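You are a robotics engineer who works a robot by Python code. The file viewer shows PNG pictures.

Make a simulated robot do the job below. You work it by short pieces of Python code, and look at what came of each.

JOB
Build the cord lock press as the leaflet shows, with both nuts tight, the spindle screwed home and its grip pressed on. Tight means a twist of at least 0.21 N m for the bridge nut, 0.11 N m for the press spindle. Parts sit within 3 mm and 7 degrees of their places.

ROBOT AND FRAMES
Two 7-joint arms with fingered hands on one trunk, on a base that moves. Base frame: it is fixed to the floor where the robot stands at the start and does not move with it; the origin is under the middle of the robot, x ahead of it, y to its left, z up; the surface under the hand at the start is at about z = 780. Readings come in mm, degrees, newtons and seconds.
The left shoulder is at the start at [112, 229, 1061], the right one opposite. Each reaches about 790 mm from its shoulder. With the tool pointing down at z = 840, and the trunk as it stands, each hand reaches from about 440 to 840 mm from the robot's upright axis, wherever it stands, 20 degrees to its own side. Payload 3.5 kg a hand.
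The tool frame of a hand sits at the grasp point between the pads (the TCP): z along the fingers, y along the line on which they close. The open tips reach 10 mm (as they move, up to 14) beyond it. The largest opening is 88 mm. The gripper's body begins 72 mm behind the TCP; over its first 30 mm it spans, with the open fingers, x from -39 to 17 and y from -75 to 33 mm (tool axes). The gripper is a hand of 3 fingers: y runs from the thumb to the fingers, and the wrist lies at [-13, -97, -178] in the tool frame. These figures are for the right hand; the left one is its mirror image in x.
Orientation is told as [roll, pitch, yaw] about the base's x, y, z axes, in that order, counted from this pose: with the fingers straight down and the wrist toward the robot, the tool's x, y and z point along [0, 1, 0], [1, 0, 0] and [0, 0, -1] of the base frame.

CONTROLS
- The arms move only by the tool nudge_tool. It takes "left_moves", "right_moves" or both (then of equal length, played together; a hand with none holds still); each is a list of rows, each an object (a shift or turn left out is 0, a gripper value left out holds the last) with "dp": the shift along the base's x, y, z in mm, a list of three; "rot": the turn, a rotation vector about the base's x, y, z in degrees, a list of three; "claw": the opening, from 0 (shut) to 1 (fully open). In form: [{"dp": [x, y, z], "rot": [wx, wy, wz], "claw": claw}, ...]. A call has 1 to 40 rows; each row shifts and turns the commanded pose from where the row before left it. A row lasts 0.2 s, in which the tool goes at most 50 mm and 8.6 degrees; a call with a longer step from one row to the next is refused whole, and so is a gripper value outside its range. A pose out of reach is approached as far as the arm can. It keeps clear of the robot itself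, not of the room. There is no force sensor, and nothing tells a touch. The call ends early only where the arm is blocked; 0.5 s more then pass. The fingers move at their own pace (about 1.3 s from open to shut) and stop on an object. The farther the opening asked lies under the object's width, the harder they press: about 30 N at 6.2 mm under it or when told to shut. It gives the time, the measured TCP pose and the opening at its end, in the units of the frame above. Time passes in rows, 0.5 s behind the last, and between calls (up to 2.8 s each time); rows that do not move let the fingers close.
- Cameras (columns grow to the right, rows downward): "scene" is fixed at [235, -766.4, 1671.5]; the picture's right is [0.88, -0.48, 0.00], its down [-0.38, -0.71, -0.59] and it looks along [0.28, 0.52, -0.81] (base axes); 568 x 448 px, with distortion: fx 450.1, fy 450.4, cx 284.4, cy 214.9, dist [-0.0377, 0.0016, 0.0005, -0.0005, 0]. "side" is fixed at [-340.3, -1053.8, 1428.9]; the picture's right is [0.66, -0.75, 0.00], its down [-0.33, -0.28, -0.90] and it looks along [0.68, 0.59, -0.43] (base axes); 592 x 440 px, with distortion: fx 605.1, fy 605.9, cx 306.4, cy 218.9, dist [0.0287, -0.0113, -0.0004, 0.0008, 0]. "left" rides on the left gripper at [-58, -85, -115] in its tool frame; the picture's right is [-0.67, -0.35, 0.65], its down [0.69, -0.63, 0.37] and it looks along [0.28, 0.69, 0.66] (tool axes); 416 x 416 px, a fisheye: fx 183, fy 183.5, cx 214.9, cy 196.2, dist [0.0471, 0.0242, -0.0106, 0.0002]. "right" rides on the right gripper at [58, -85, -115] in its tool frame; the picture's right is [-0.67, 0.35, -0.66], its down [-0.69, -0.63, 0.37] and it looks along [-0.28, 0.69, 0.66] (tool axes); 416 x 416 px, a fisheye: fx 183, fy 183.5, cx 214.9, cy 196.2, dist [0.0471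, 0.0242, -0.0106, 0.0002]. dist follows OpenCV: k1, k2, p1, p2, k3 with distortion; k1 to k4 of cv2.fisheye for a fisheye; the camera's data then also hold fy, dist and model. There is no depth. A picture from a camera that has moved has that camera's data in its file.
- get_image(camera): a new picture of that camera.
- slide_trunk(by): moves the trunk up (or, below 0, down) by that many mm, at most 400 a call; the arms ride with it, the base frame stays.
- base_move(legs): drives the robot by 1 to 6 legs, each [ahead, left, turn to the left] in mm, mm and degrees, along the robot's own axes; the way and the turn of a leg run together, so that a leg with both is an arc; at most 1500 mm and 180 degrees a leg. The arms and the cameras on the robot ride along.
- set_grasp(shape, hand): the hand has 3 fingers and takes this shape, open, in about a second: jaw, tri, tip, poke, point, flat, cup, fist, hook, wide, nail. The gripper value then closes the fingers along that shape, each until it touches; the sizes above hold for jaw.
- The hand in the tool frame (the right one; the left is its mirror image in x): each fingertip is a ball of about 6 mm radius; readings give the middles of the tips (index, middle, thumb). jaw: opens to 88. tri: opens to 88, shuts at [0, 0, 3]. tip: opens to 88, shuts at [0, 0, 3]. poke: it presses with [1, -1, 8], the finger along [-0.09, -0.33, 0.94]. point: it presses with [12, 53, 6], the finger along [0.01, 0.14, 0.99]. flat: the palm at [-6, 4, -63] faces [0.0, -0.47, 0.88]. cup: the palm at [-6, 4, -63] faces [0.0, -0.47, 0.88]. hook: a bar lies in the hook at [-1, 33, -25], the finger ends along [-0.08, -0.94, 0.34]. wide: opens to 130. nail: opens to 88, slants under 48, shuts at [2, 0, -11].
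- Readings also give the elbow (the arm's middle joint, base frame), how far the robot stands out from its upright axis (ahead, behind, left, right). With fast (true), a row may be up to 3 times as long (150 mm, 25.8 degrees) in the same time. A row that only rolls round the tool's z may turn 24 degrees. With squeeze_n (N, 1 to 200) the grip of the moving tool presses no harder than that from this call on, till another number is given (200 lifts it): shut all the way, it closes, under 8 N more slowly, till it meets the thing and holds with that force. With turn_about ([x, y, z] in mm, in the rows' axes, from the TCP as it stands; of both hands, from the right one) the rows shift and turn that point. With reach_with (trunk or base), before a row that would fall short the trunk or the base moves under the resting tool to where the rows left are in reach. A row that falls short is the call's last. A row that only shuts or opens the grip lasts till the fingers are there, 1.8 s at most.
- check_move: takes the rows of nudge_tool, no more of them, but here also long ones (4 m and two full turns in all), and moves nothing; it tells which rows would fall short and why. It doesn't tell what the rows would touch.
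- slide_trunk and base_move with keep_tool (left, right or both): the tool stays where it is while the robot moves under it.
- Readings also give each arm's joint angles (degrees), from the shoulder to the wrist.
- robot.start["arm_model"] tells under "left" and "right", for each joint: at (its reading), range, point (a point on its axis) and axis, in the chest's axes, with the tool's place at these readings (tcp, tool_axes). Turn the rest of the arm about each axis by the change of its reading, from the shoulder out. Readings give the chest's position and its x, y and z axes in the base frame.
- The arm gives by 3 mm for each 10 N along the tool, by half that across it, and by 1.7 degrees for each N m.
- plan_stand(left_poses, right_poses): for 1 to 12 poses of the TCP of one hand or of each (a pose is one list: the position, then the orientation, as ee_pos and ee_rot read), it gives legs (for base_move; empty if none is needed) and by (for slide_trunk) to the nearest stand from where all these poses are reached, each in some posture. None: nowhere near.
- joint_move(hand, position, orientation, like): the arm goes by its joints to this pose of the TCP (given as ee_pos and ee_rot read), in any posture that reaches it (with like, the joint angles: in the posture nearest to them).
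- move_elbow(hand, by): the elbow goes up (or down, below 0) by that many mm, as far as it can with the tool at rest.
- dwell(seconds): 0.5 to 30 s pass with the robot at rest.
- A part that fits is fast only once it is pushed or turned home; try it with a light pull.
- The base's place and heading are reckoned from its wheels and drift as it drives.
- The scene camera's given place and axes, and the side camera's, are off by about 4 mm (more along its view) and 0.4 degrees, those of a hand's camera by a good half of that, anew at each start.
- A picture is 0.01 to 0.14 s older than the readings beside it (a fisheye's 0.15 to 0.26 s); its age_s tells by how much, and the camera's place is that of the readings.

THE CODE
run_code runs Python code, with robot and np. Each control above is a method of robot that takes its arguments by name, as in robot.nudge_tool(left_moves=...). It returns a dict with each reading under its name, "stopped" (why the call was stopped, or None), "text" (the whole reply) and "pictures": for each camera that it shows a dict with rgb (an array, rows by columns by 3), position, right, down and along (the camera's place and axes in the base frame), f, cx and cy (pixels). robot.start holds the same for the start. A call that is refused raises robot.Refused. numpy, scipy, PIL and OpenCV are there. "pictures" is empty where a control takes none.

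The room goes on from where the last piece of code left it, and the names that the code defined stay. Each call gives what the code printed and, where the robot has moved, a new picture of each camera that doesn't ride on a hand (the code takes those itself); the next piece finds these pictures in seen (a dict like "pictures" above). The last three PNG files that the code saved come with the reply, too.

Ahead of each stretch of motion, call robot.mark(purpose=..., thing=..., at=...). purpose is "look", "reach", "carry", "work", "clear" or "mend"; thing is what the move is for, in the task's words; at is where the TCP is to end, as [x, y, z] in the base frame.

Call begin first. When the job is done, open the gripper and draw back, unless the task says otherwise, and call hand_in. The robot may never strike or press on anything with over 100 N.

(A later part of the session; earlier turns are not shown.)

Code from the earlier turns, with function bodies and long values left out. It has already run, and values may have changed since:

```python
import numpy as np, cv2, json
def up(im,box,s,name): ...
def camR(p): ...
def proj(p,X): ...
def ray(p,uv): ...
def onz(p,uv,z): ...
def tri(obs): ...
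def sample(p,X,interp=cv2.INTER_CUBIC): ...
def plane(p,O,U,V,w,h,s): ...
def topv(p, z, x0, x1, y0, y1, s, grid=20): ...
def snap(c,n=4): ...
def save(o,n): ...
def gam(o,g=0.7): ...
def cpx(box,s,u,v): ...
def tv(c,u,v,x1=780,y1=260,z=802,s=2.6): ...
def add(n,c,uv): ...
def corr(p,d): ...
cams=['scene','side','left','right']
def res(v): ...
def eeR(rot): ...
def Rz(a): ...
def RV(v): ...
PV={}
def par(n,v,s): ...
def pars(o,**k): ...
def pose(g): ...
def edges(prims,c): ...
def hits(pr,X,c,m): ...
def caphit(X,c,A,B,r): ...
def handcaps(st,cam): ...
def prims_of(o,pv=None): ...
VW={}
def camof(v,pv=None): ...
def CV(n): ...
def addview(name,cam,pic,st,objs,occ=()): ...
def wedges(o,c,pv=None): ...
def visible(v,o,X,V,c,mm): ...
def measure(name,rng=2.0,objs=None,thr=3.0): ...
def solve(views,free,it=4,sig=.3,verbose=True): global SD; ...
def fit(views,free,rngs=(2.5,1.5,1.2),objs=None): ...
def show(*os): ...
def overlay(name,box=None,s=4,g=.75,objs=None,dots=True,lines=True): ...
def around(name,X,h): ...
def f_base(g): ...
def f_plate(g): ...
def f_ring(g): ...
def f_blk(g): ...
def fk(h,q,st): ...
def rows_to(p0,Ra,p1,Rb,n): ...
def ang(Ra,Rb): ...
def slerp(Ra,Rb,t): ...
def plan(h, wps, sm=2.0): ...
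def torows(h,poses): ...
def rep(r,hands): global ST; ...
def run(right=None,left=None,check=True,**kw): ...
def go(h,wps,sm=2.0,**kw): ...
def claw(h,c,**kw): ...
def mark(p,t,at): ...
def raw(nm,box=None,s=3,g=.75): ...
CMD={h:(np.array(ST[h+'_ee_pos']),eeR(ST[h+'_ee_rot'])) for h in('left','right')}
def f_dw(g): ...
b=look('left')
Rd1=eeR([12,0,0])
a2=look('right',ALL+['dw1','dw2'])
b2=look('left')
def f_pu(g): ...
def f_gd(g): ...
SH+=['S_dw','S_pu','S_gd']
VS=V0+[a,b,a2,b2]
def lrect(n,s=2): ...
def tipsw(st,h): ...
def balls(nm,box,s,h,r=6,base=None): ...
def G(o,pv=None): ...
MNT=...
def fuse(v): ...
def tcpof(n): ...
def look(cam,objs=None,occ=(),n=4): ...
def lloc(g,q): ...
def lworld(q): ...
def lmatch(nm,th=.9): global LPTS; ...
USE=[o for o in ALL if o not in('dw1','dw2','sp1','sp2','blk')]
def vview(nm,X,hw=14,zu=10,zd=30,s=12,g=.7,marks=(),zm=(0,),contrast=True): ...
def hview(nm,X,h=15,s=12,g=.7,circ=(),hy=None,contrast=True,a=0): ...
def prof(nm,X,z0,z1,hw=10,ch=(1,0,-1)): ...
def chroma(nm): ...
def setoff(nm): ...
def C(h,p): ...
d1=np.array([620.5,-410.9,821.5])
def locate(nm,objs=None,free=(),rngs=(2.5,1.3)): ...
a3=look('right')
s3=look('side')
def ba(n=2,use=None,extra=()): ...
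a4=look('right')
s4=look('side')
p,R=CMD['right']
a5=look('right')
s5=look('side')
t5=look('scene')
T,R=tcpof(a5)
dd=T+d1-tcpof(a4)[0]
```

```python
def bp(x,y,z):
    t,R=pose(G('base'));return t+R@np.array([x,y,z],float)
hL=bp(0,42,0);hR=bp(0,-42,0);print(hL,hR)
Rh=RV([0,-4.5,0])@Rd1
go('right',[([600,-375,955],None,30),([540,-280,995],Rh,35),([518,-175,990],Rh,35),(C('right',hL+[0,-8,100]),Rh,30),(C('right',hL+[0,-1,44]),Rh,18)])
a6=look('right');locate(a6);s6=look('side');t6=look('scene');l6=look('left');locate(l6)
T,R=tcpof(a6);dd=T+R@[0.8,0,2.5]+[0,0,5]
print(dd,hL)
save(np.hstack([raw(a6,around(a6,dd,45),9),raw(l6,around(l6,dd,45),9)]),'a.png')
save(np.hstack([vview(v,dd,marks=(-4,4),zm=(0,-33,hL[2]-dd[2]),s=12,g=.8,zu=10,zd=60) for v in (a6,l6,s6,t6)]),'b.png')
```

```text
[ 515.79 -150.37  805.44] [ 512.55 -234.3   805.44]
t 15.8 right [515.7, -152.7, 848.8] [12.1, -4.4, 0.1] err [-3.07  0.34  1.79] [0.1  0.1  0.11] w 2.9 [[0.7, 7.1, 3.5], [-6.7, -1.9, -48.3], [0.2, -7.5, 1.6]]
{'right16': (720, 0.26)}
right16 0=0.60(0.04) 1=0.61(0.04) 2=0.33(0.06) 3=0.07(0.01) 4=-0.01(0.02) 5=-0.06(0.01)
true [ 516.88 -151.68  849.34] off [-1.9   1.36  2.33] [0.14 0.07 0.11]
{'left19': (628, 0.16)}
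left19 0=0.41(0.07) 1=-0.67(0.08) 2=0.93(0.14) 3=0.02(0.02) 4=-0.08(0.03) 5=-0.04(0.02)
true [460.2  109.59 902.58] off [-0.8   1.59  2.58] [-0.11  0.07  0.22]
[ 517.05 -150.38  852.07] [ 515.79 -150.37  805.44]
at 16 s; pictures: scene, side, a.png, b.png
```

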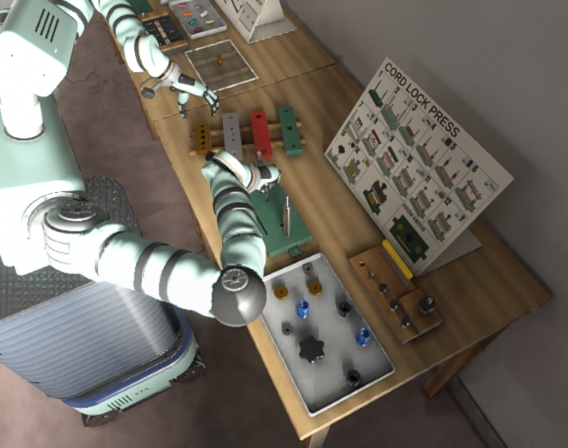

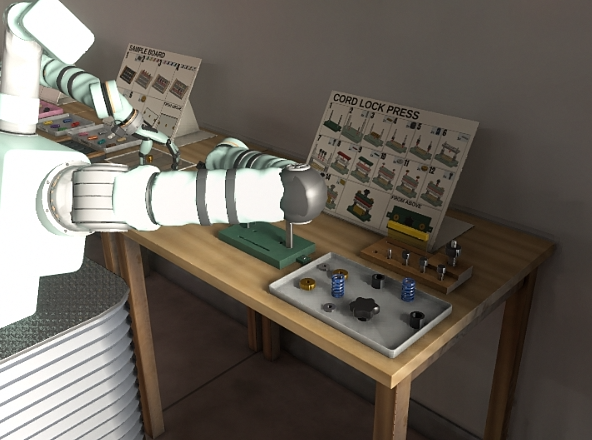

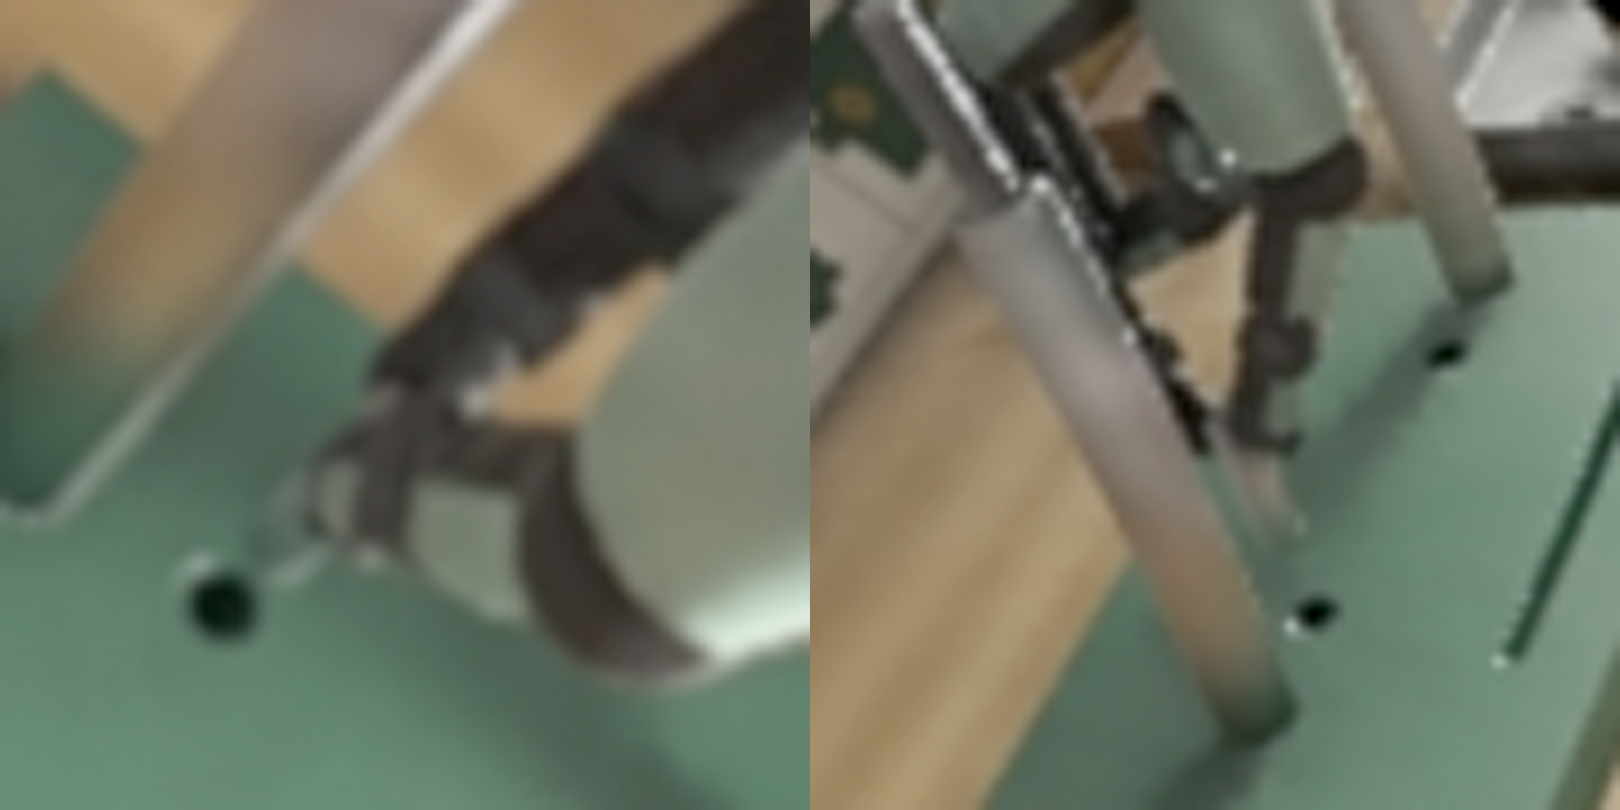

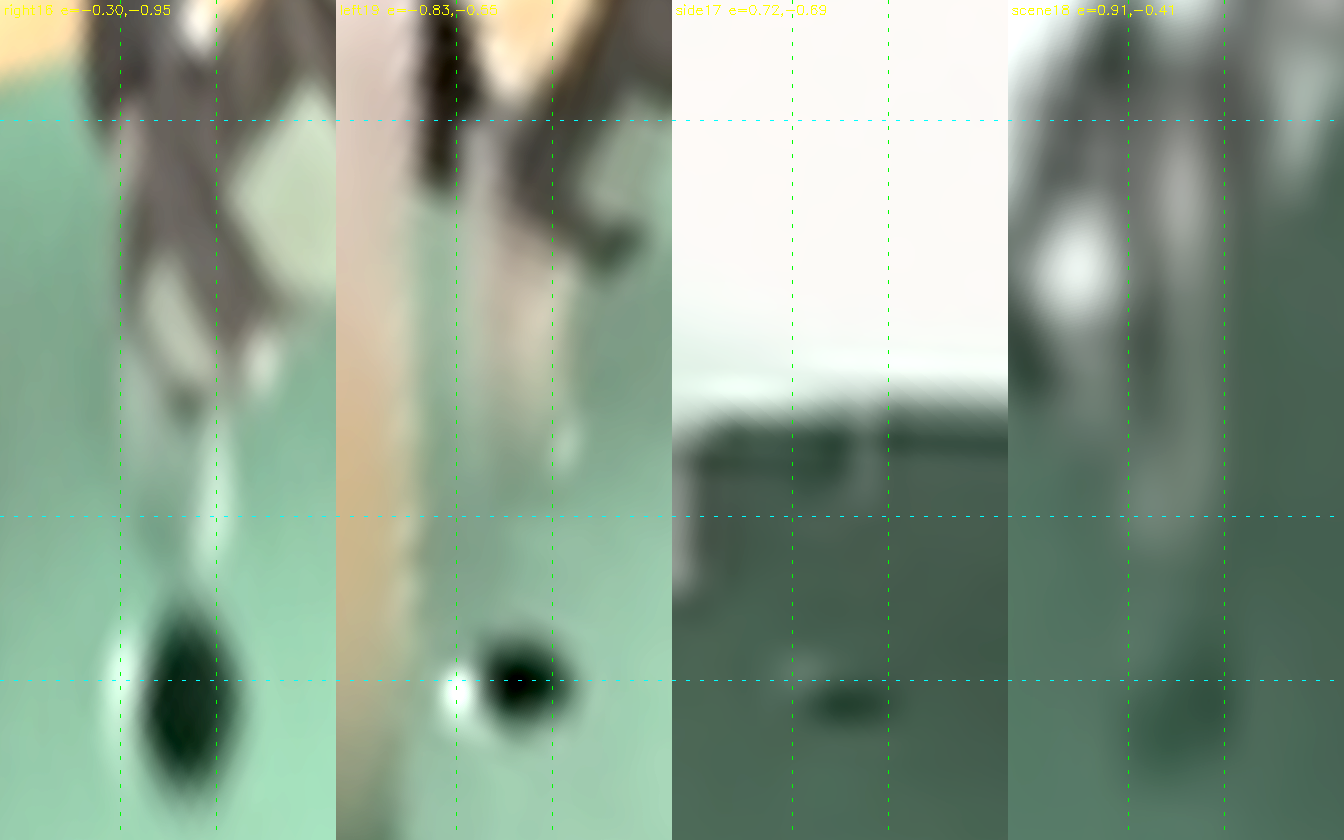

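```python
VS.append(a6)
ba(2)
show('right','left','base','S_base',a6);setoff(a6);locate(l6)
def diffv(n1,n0,gain=4):
    v=dict(VW[n1]);p=dict(v['pic']);A=p['rgb'].astype(float);B=VW[n0]['pic']['rgb'].astype(float)
    k=np.median((A.sum(2)+1)/(B.sum(2)+1)) if p['model']!='fisheye' else np.median(((A.sum(2)+1)/(B.sum(2)+1))[60:350,60:350])
    p['rgb']=np.clip(128+gain*(A-k*B),0,255).astype(np.uint8);v['pic']=p;VW['d'+n1]=v;return 'd'+n1
hL=bp(0,PV['S_base.dp']/2,0);print(hL)
hL=bp(0,42,0);dd=hL+[0,0,46.7]
save(np.hstack([vview(v,dd,marks=(-4,4),zm=(0,-33,-46.7),s=12,g=1,zu=10,zd=60) for v in (a6,chroma(a6),diffv(l6,b2),diffv(t6,t5),diffv(s6,'side0'))]),'b.png')
save(np.hstack([hview(a6,hL,circ=(4,5),s=16),hview(a6,bp(0,-42,0),circ=(4,5),s=16),hview(b,hL,circ=(4,5),s=16),hview(b,bp(0,-42,0),circ=(4,5),s=16)]),'c.png')
save(overlay(a6,s=4),'a.png')
```

```text
{'scene0': (1414, 0.18), 'side0': (1333, 0.15), 'left0': (1114, 0.19), 'right0': (1052, 0.27), 'right1': (758, 0.23), 'left2': (1024, 0.17), 'right5': (322, 0.15), 'left6': (709, 0.14), 'right8': (235, 0.14), 'right16': (726, 0.22)}
{'scene0': (1417, 0.18), 'side0': (1336, 0.15), 'left0': (1115, 0.2), 'right0': (1054, 0.27), 'right1': (756, 0.22), 'left2': (1022, 0.17), 'right5': (322, 0.15), 'left6': (710, 0.14), 'right8': (239, 0.14), 'right16': (721, 0.2)}
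right 0=1.39(0.82) 1=-0.45(0.81) 2=-5.31(0.82) 3=0.08(0.06) 4=0.28(0.05) 5=0.30(0.06)
left 0=-0.18(0.88) 1=0.33(0.87) 2=1.42(0.91) 3=-0.10(0.07) 4=-0.27(0.07) 5=0.07(0.07)
base x=514.21(0.79) y=-192.20(0.77) z=805.23(0.82) a=-2.19(0.07)
S_base sp=139.39(0.18) w0=59.80(0.09) w1=50.11(0.10) L=198.55(0.23) H=20.00(2.00) r=7.48(0.04) hs=108.00(0.01) rs=3.11(0.06) ht=141.58(0.20) dp=81.72(0.26) rh=4.03(0.08)
right16 0=0.43(0.35) 1=0.59(0.35) 2=0.29(0.30) 3=0.01(0.04) 4=0.00(0.05) 5=-0.08(0.04)
true [ 516.7  -151.7   849.31] off [-2.07  1.34  2.3 ] [0.09 0.08 0.09]
{'left19': (630, 0.15)}
left19 0=0.49(0.07) 1=-0.76(0.08) 2=0.96(0.14) 3=0.01(0.02) 4=-0.07(0.03) 5=-0.04(0.02)
true [460.28 109.51 902.6 ] off [-0.72  1.51  2.6 ] [-0.12  0.08  0.22]
[ 515.77 -151.37  805.23]
at 16 s; pictures: b.png, c.png, a.png
```

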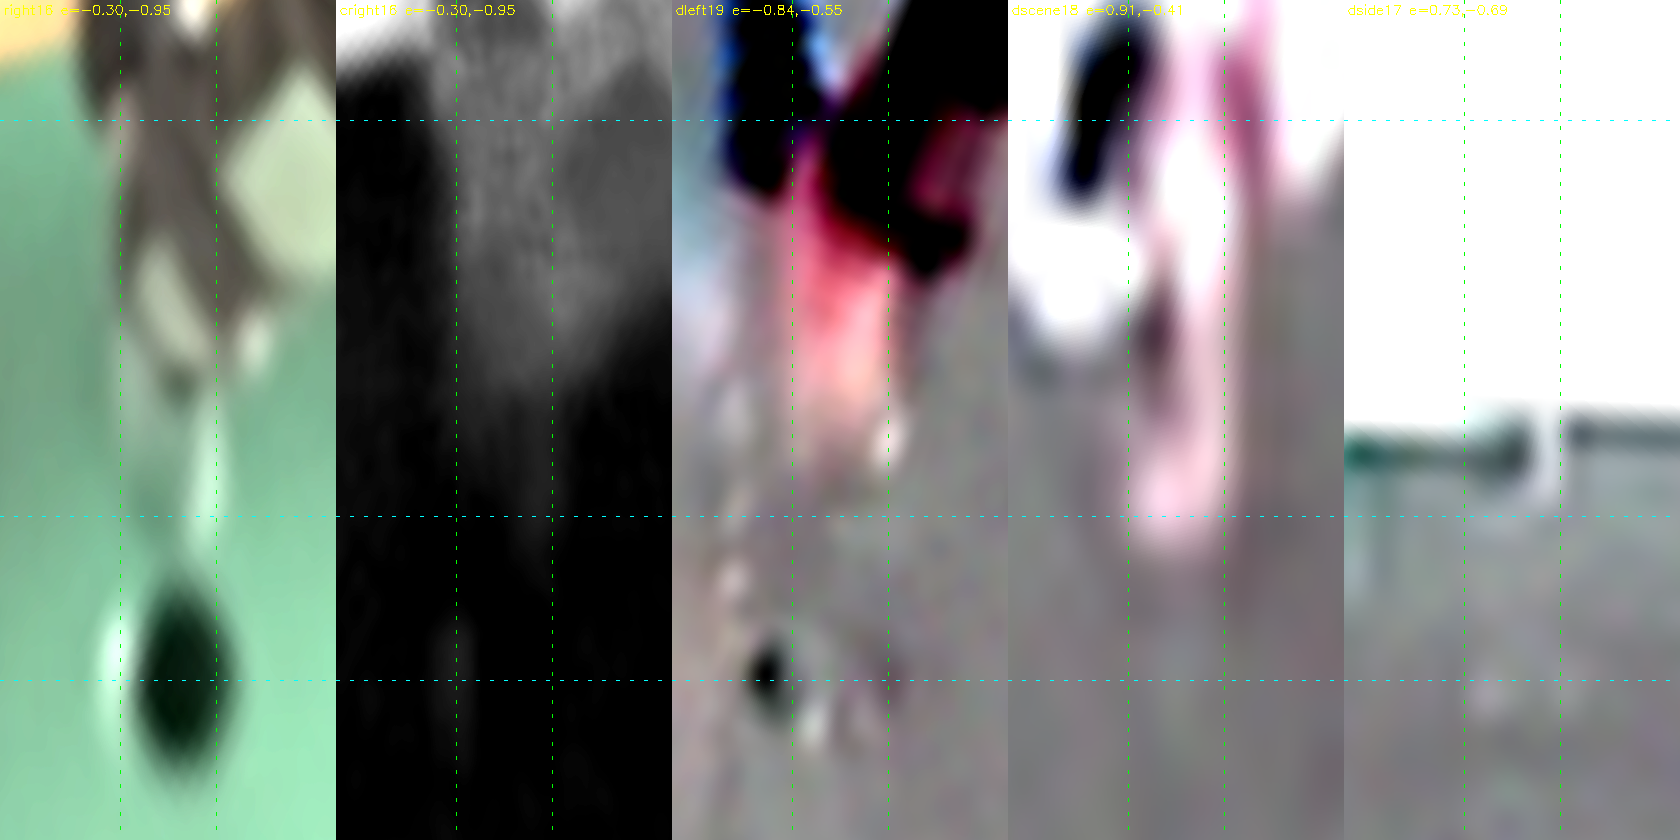

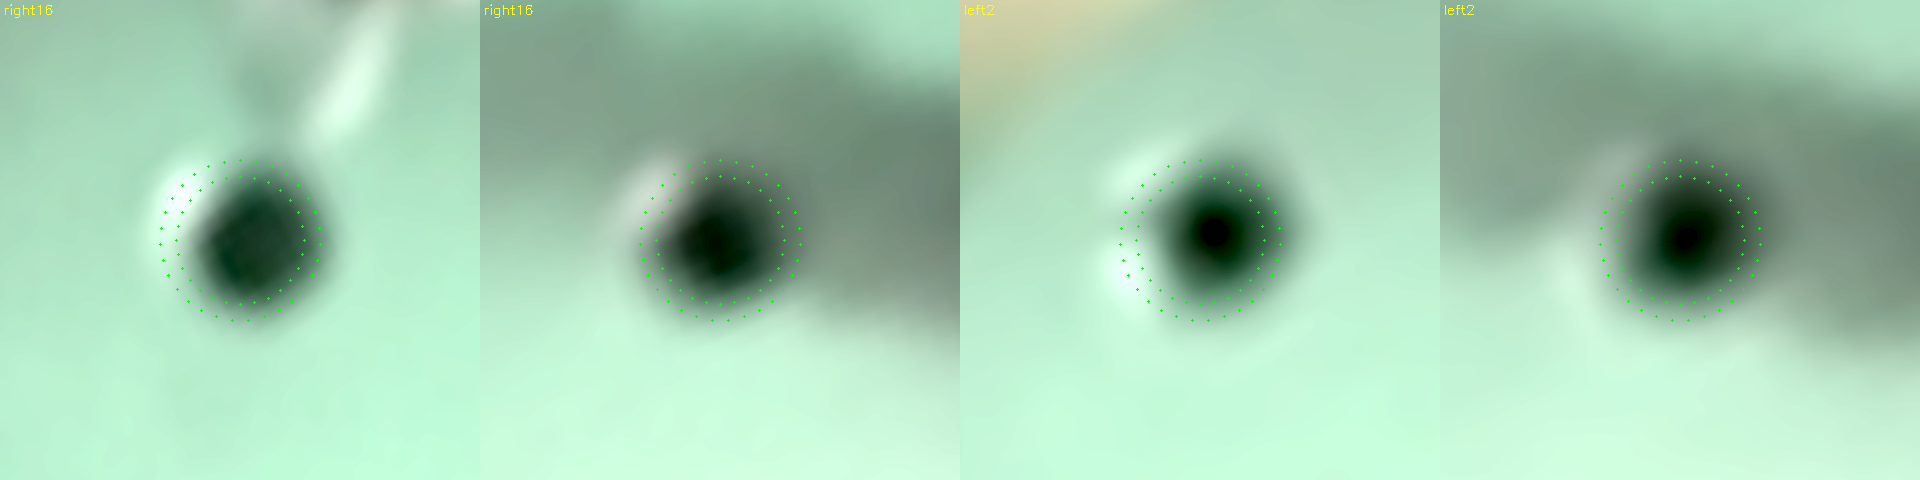

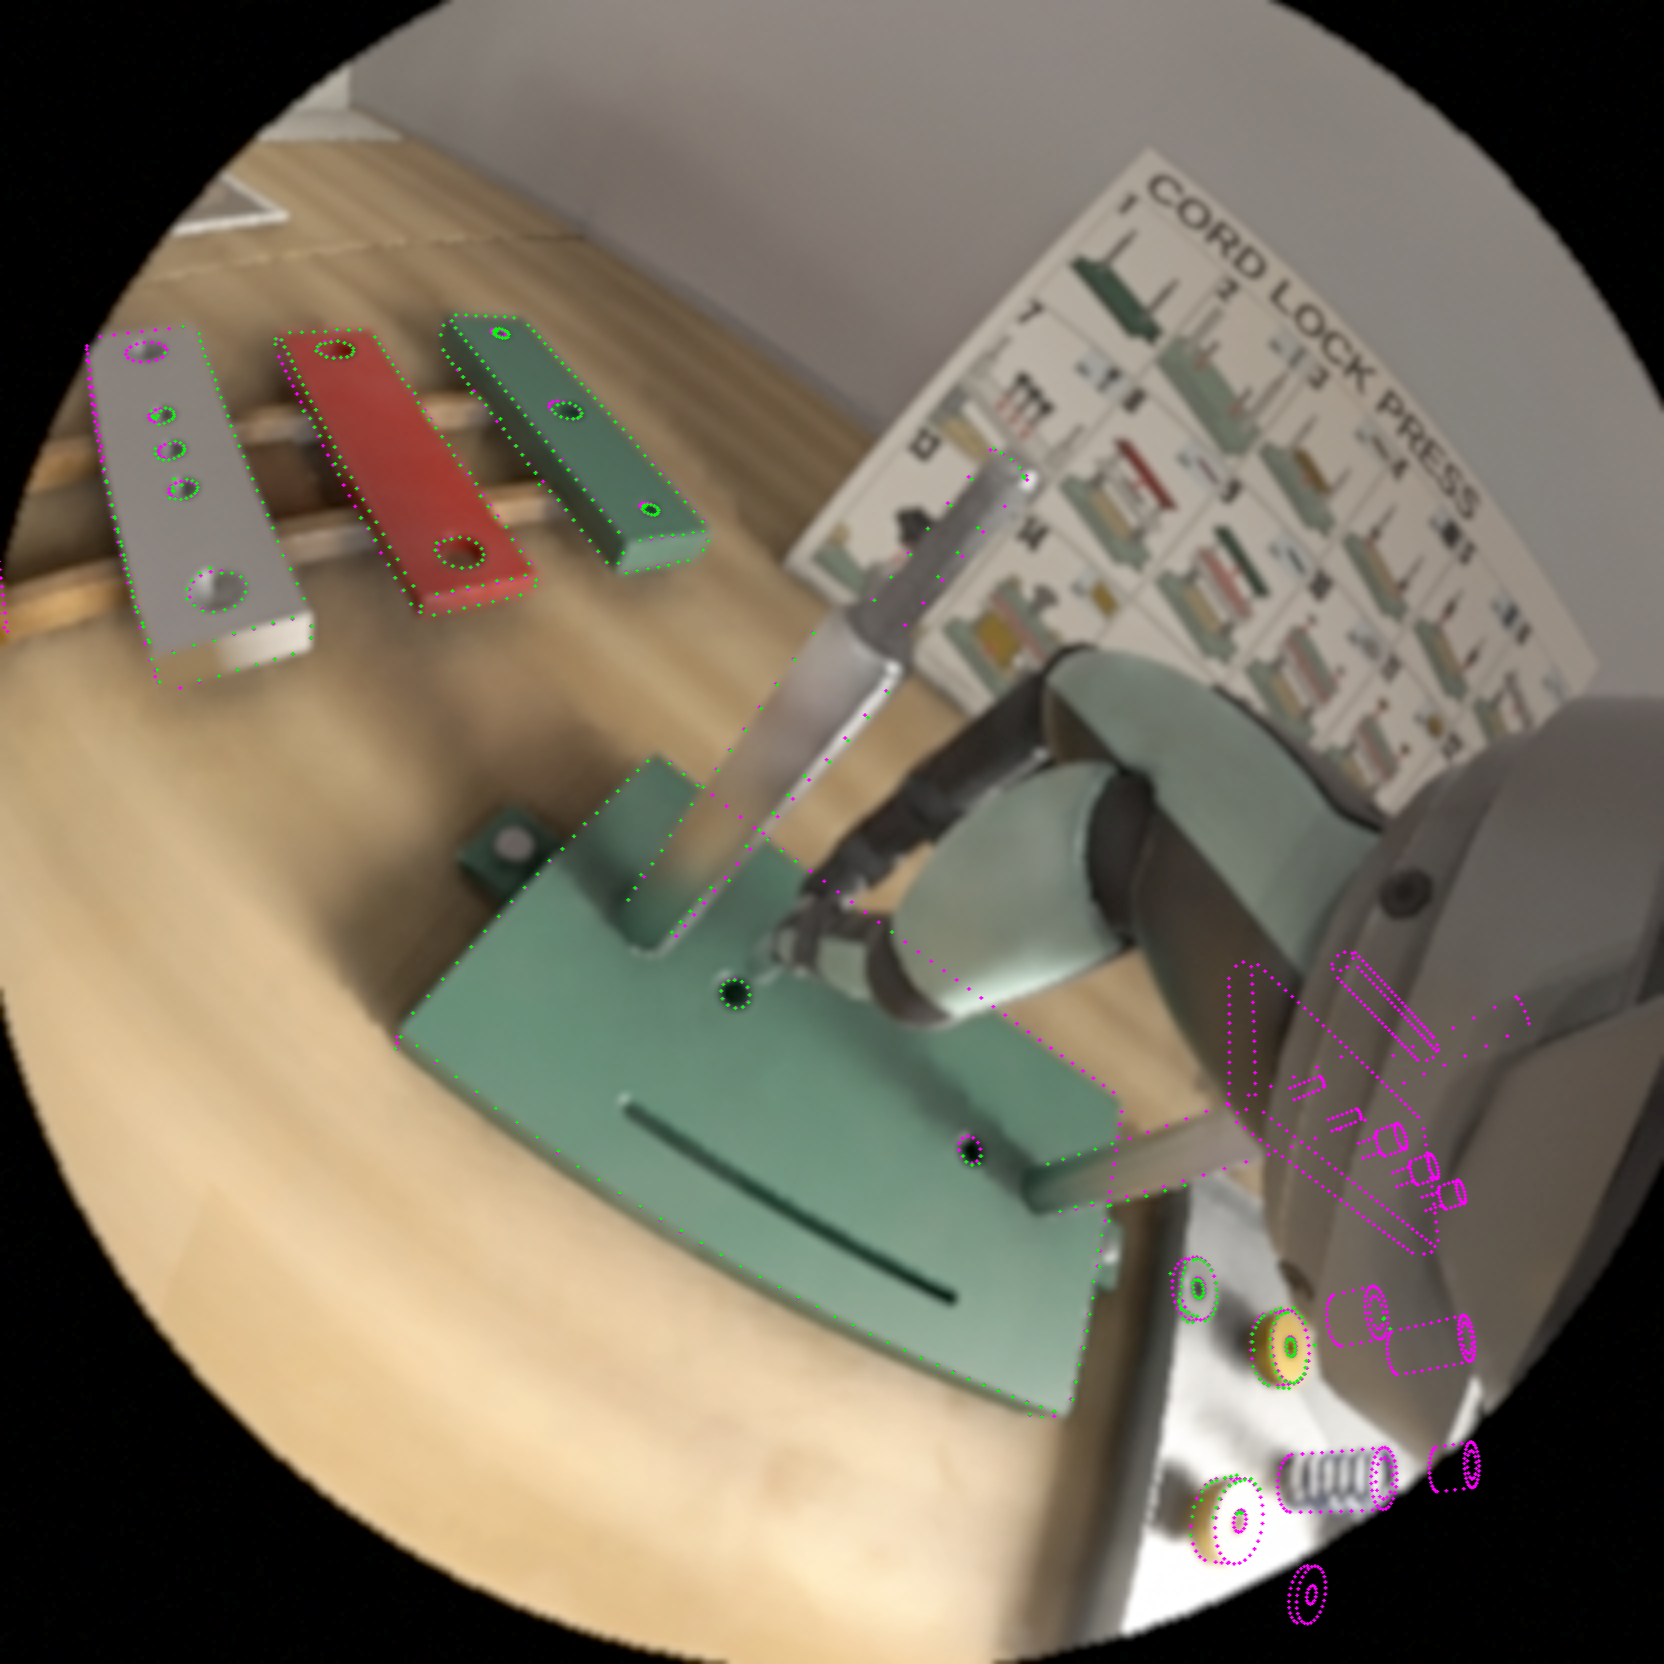

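```python
p,R=CMD['right']
go('right',[(p+[0,-0.2,-12],R,8),(p+[0,-0.2,-24],R,4)],sm=1.0)
a7=look('right');locate(a7);l7=look('left');t7=look('scene');s7=look('side');locate(l7)
dd=hL+[0,0,22.7]
save(np.hstack([raw(a7,around(a7,dd,45),9),raw(l7,around(l7,dd,45),9)]),'a.png')
save(np.hstack([vview(v,dd,marks=(-4,4),zm=(0,-22.7),s=12,g=1,zu=10,zd=35) for v in (a7,l7,diffv(l7,b2),diffv(t7,t5),diffv(s7,'side0'))]),'b.png')
```

```text
t 17.4 right [516.8, -152.0, 825.0] [12.1, -4.4, 0.1] err [-1.97  1.24  1.99] [0.1  0.1  0.11] w 2.7 [[1.2, 5.8, 3.3], [-6.7, -1.9, -48.3], [-2.6, -7.6, 2.2]]
{'right20': (609, 0.21)}
right20 0=0.19(0.04) 1=-0.58(0.03) 2=1.98(0.06) 3=0.01(0.01) 4=-0.14(0.02) 5=-0.07(0.01)
true [ 517.24 -152.19  826.23] off [-1.53  1.05  3.22] [0.13 0.01 0.09]
{'left21': (620, 0.14)}
left21 0=-0.47(0.07) 1=-0.65(0.08) 2=1.50(0.14) 3=0.04(0.02) 4=-0.08(0.03) 5=-0.03(0.02)
true [460.26 109.55 902.61] off [-0.74  1.55  2.61] [-0.14  0.08  0.22]
at 17 s; pictures: scene, side, a.png, b.png
```

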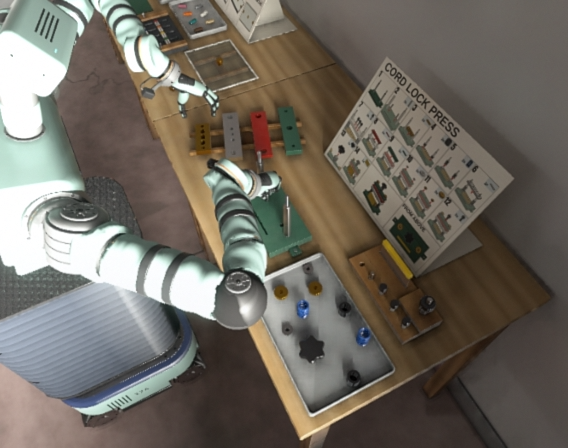

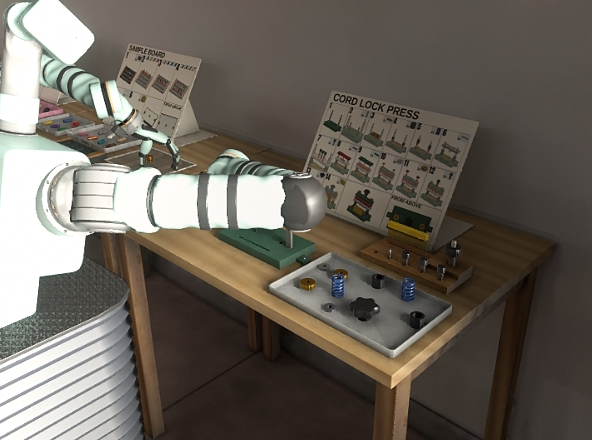

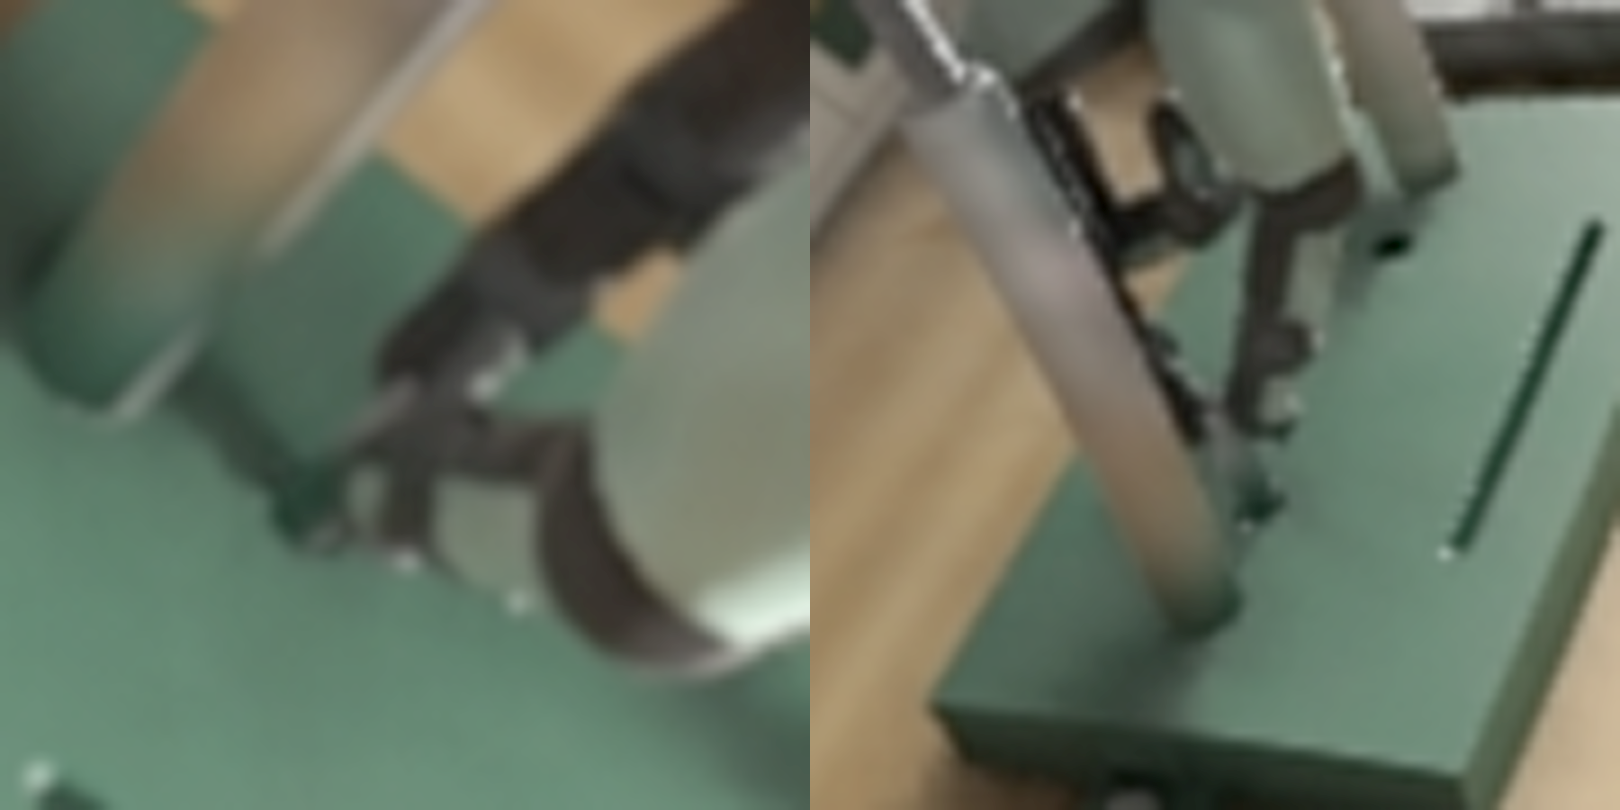

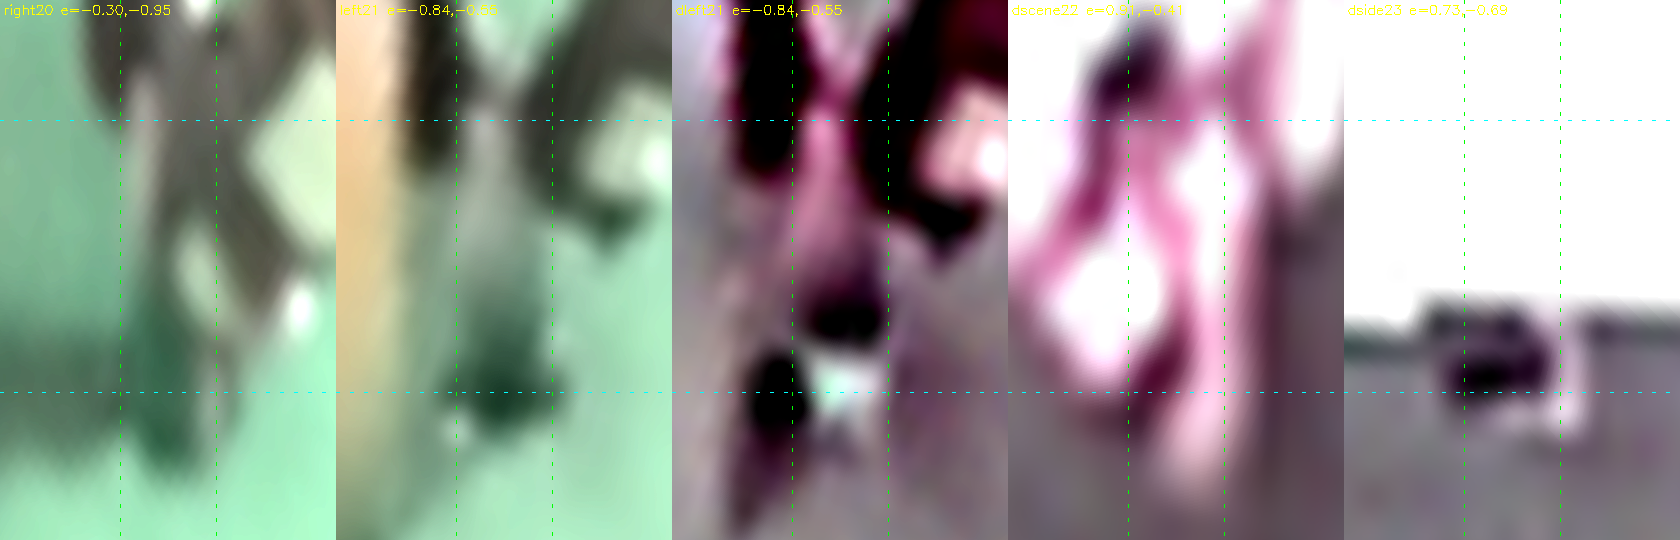

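```python
mark('work','dowel',[517,-151.5,816])
p,R=CMD['right']
go('right',[(p+[-0.5,0.8,-10],R,3.5)],sm=1.0)
a8=look('right');locate(a8);l8=look('left');t8=look('scene');s8=look('side');locate(l8)
dd=hL+[0,0,15]
save(np.hstack([raw(a8,around(a8,dd,45),9),raw(l8,around(l8,dd,45),9)]),'a.png')
save(np.hstack([vview(v,dd,marks=(-4,4),zm=(0,-15),s=12,g=1,zu=15,zd=25) for v in (a8,l8,diffv(l8,b2),t8,s8)]),'b.png')
```

```text
t 18.5 right [516.5, -151.4, 819.4] [12.0, -4.5, 0.2] err [-1.77  1.04  6.39] [ 0.  -0.   0.2] w 2.6 [[1.2, 5.8, 3.3], [-6.7, -1.9, -48.3], [-1.5, -7.7, 2.0]]
{'right24': (592, 0.21)}
right24 0=-0.40(0.04) 1=-0.30(0.03) 2=0.74(0.06) 3=0.08(0.01) 4=0.02(0.02) 5=-0.12(0.01)
true [ 516.21 -151.51  819.72] off [-2.07  0.93  6.72] [ 0.08 -0.08  0.06]
{'left25': (607, 0.15)}
left25 0=0.39(0.07) 1=-0.97(0.08) 2=0.92(0.14) 3=0.02(0.02) 4=-0.02(0.03) 5=-0.06(0.02)
true [459.7  109.73 902.98] off [-1.3   1.73  2.98] [-0.14  0.05  0.22]
at 18 s; pictures: scene, side, a.png, b.png
```

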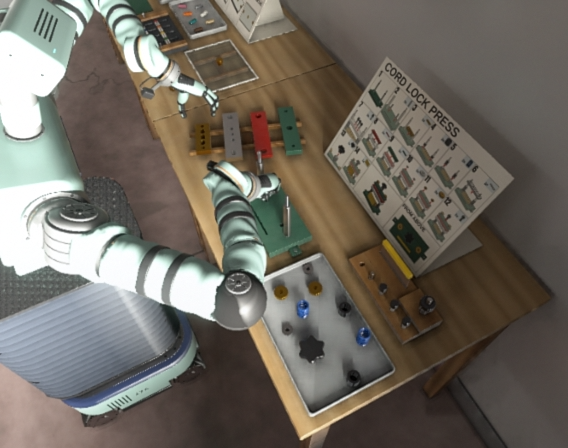

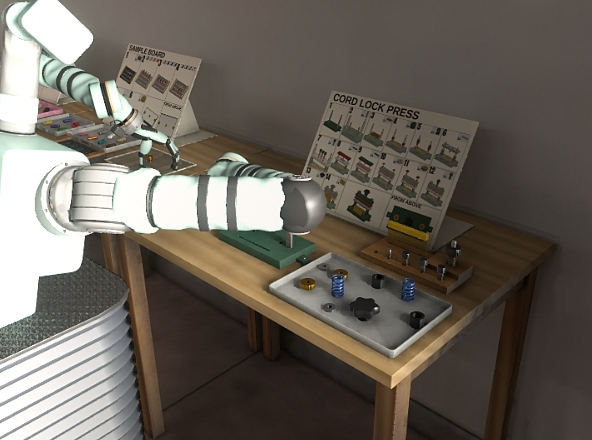

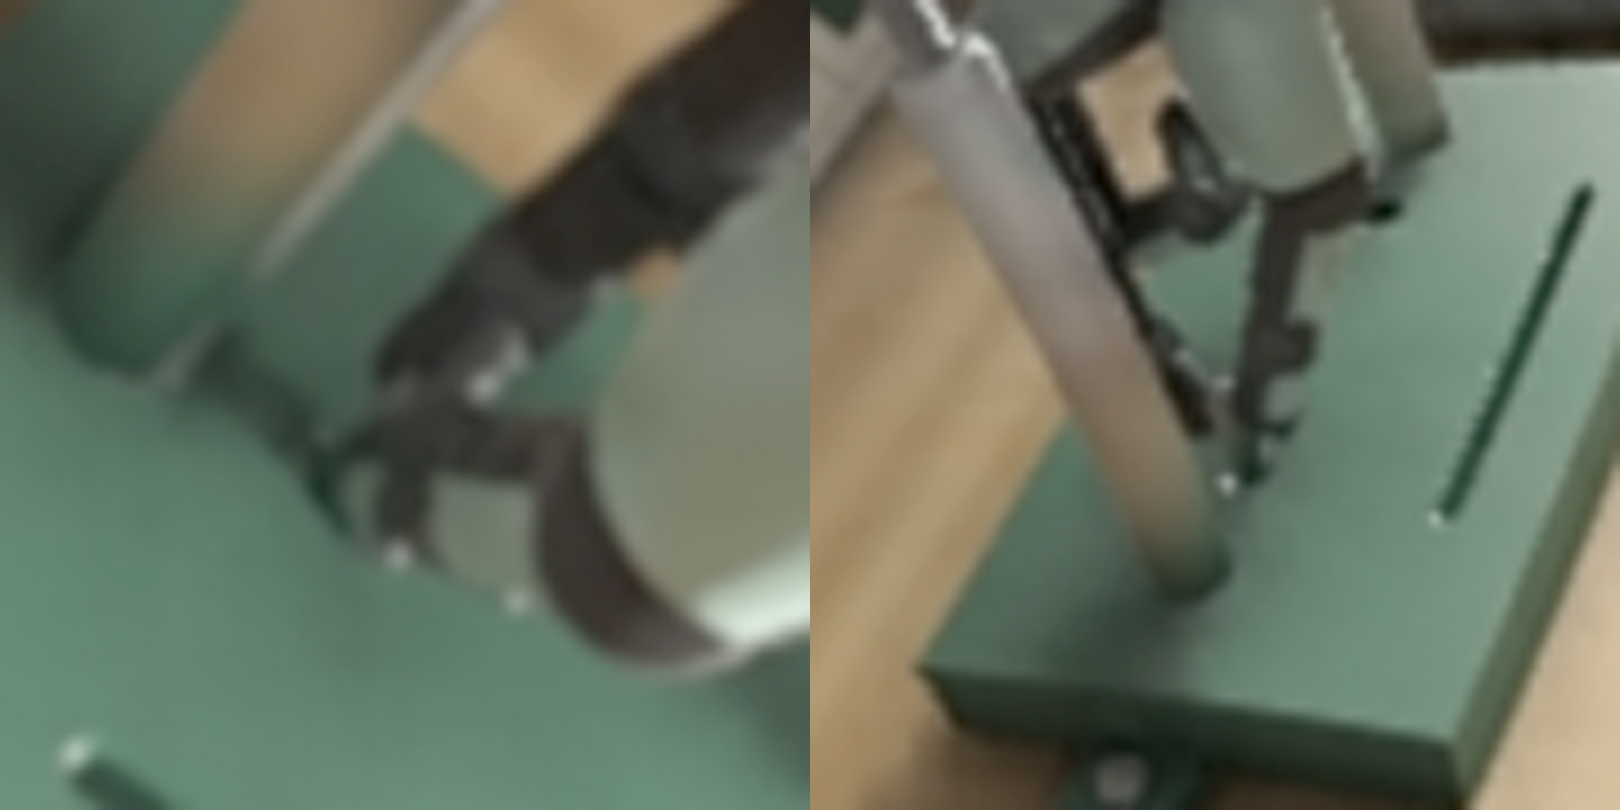

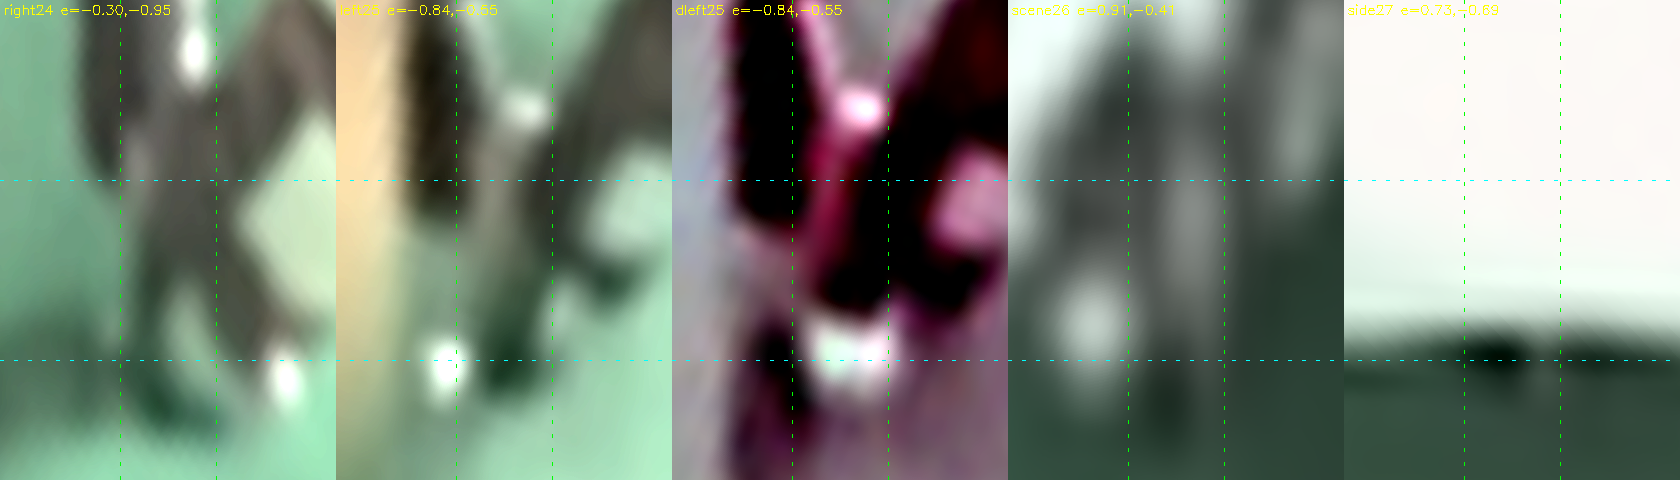

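```python
def lview(nms,u0,v0,u1,v1,s):
    i,j=np.meshgrid(np.arange(u0*s,u1*s)/s,np.arange(v0*s,v1*s)/s);X=lworld(np.stack([i,j],-1))
    o=np.mean([(lambda z:z*200/np.percentile(z,90))(sample(CV(n),X,cv2.INTER_LANCZOS4).astype(float)) for n in nms],0)
    o=o+1.2*(o-cv2.GaussianBlur(o,(0,0),s*1.3))
    return np.clip((o-40)*1.35,0,255)
save(lview([a3,a4,a5,a2],0,205,280,298,7),'a.png')
save(lview([a3,a4,a5,a2],70,115,350,208,7),'b.png')
save(np.hstack([lview([a6,a7,a8,'scene0','side0'],70,30,210,120,7),lview([a2,a5,'side0'],205,30,345,120,7)]),'c.png')
```

```text
at 18 s; pictures: a.png, b.png, c.png
```

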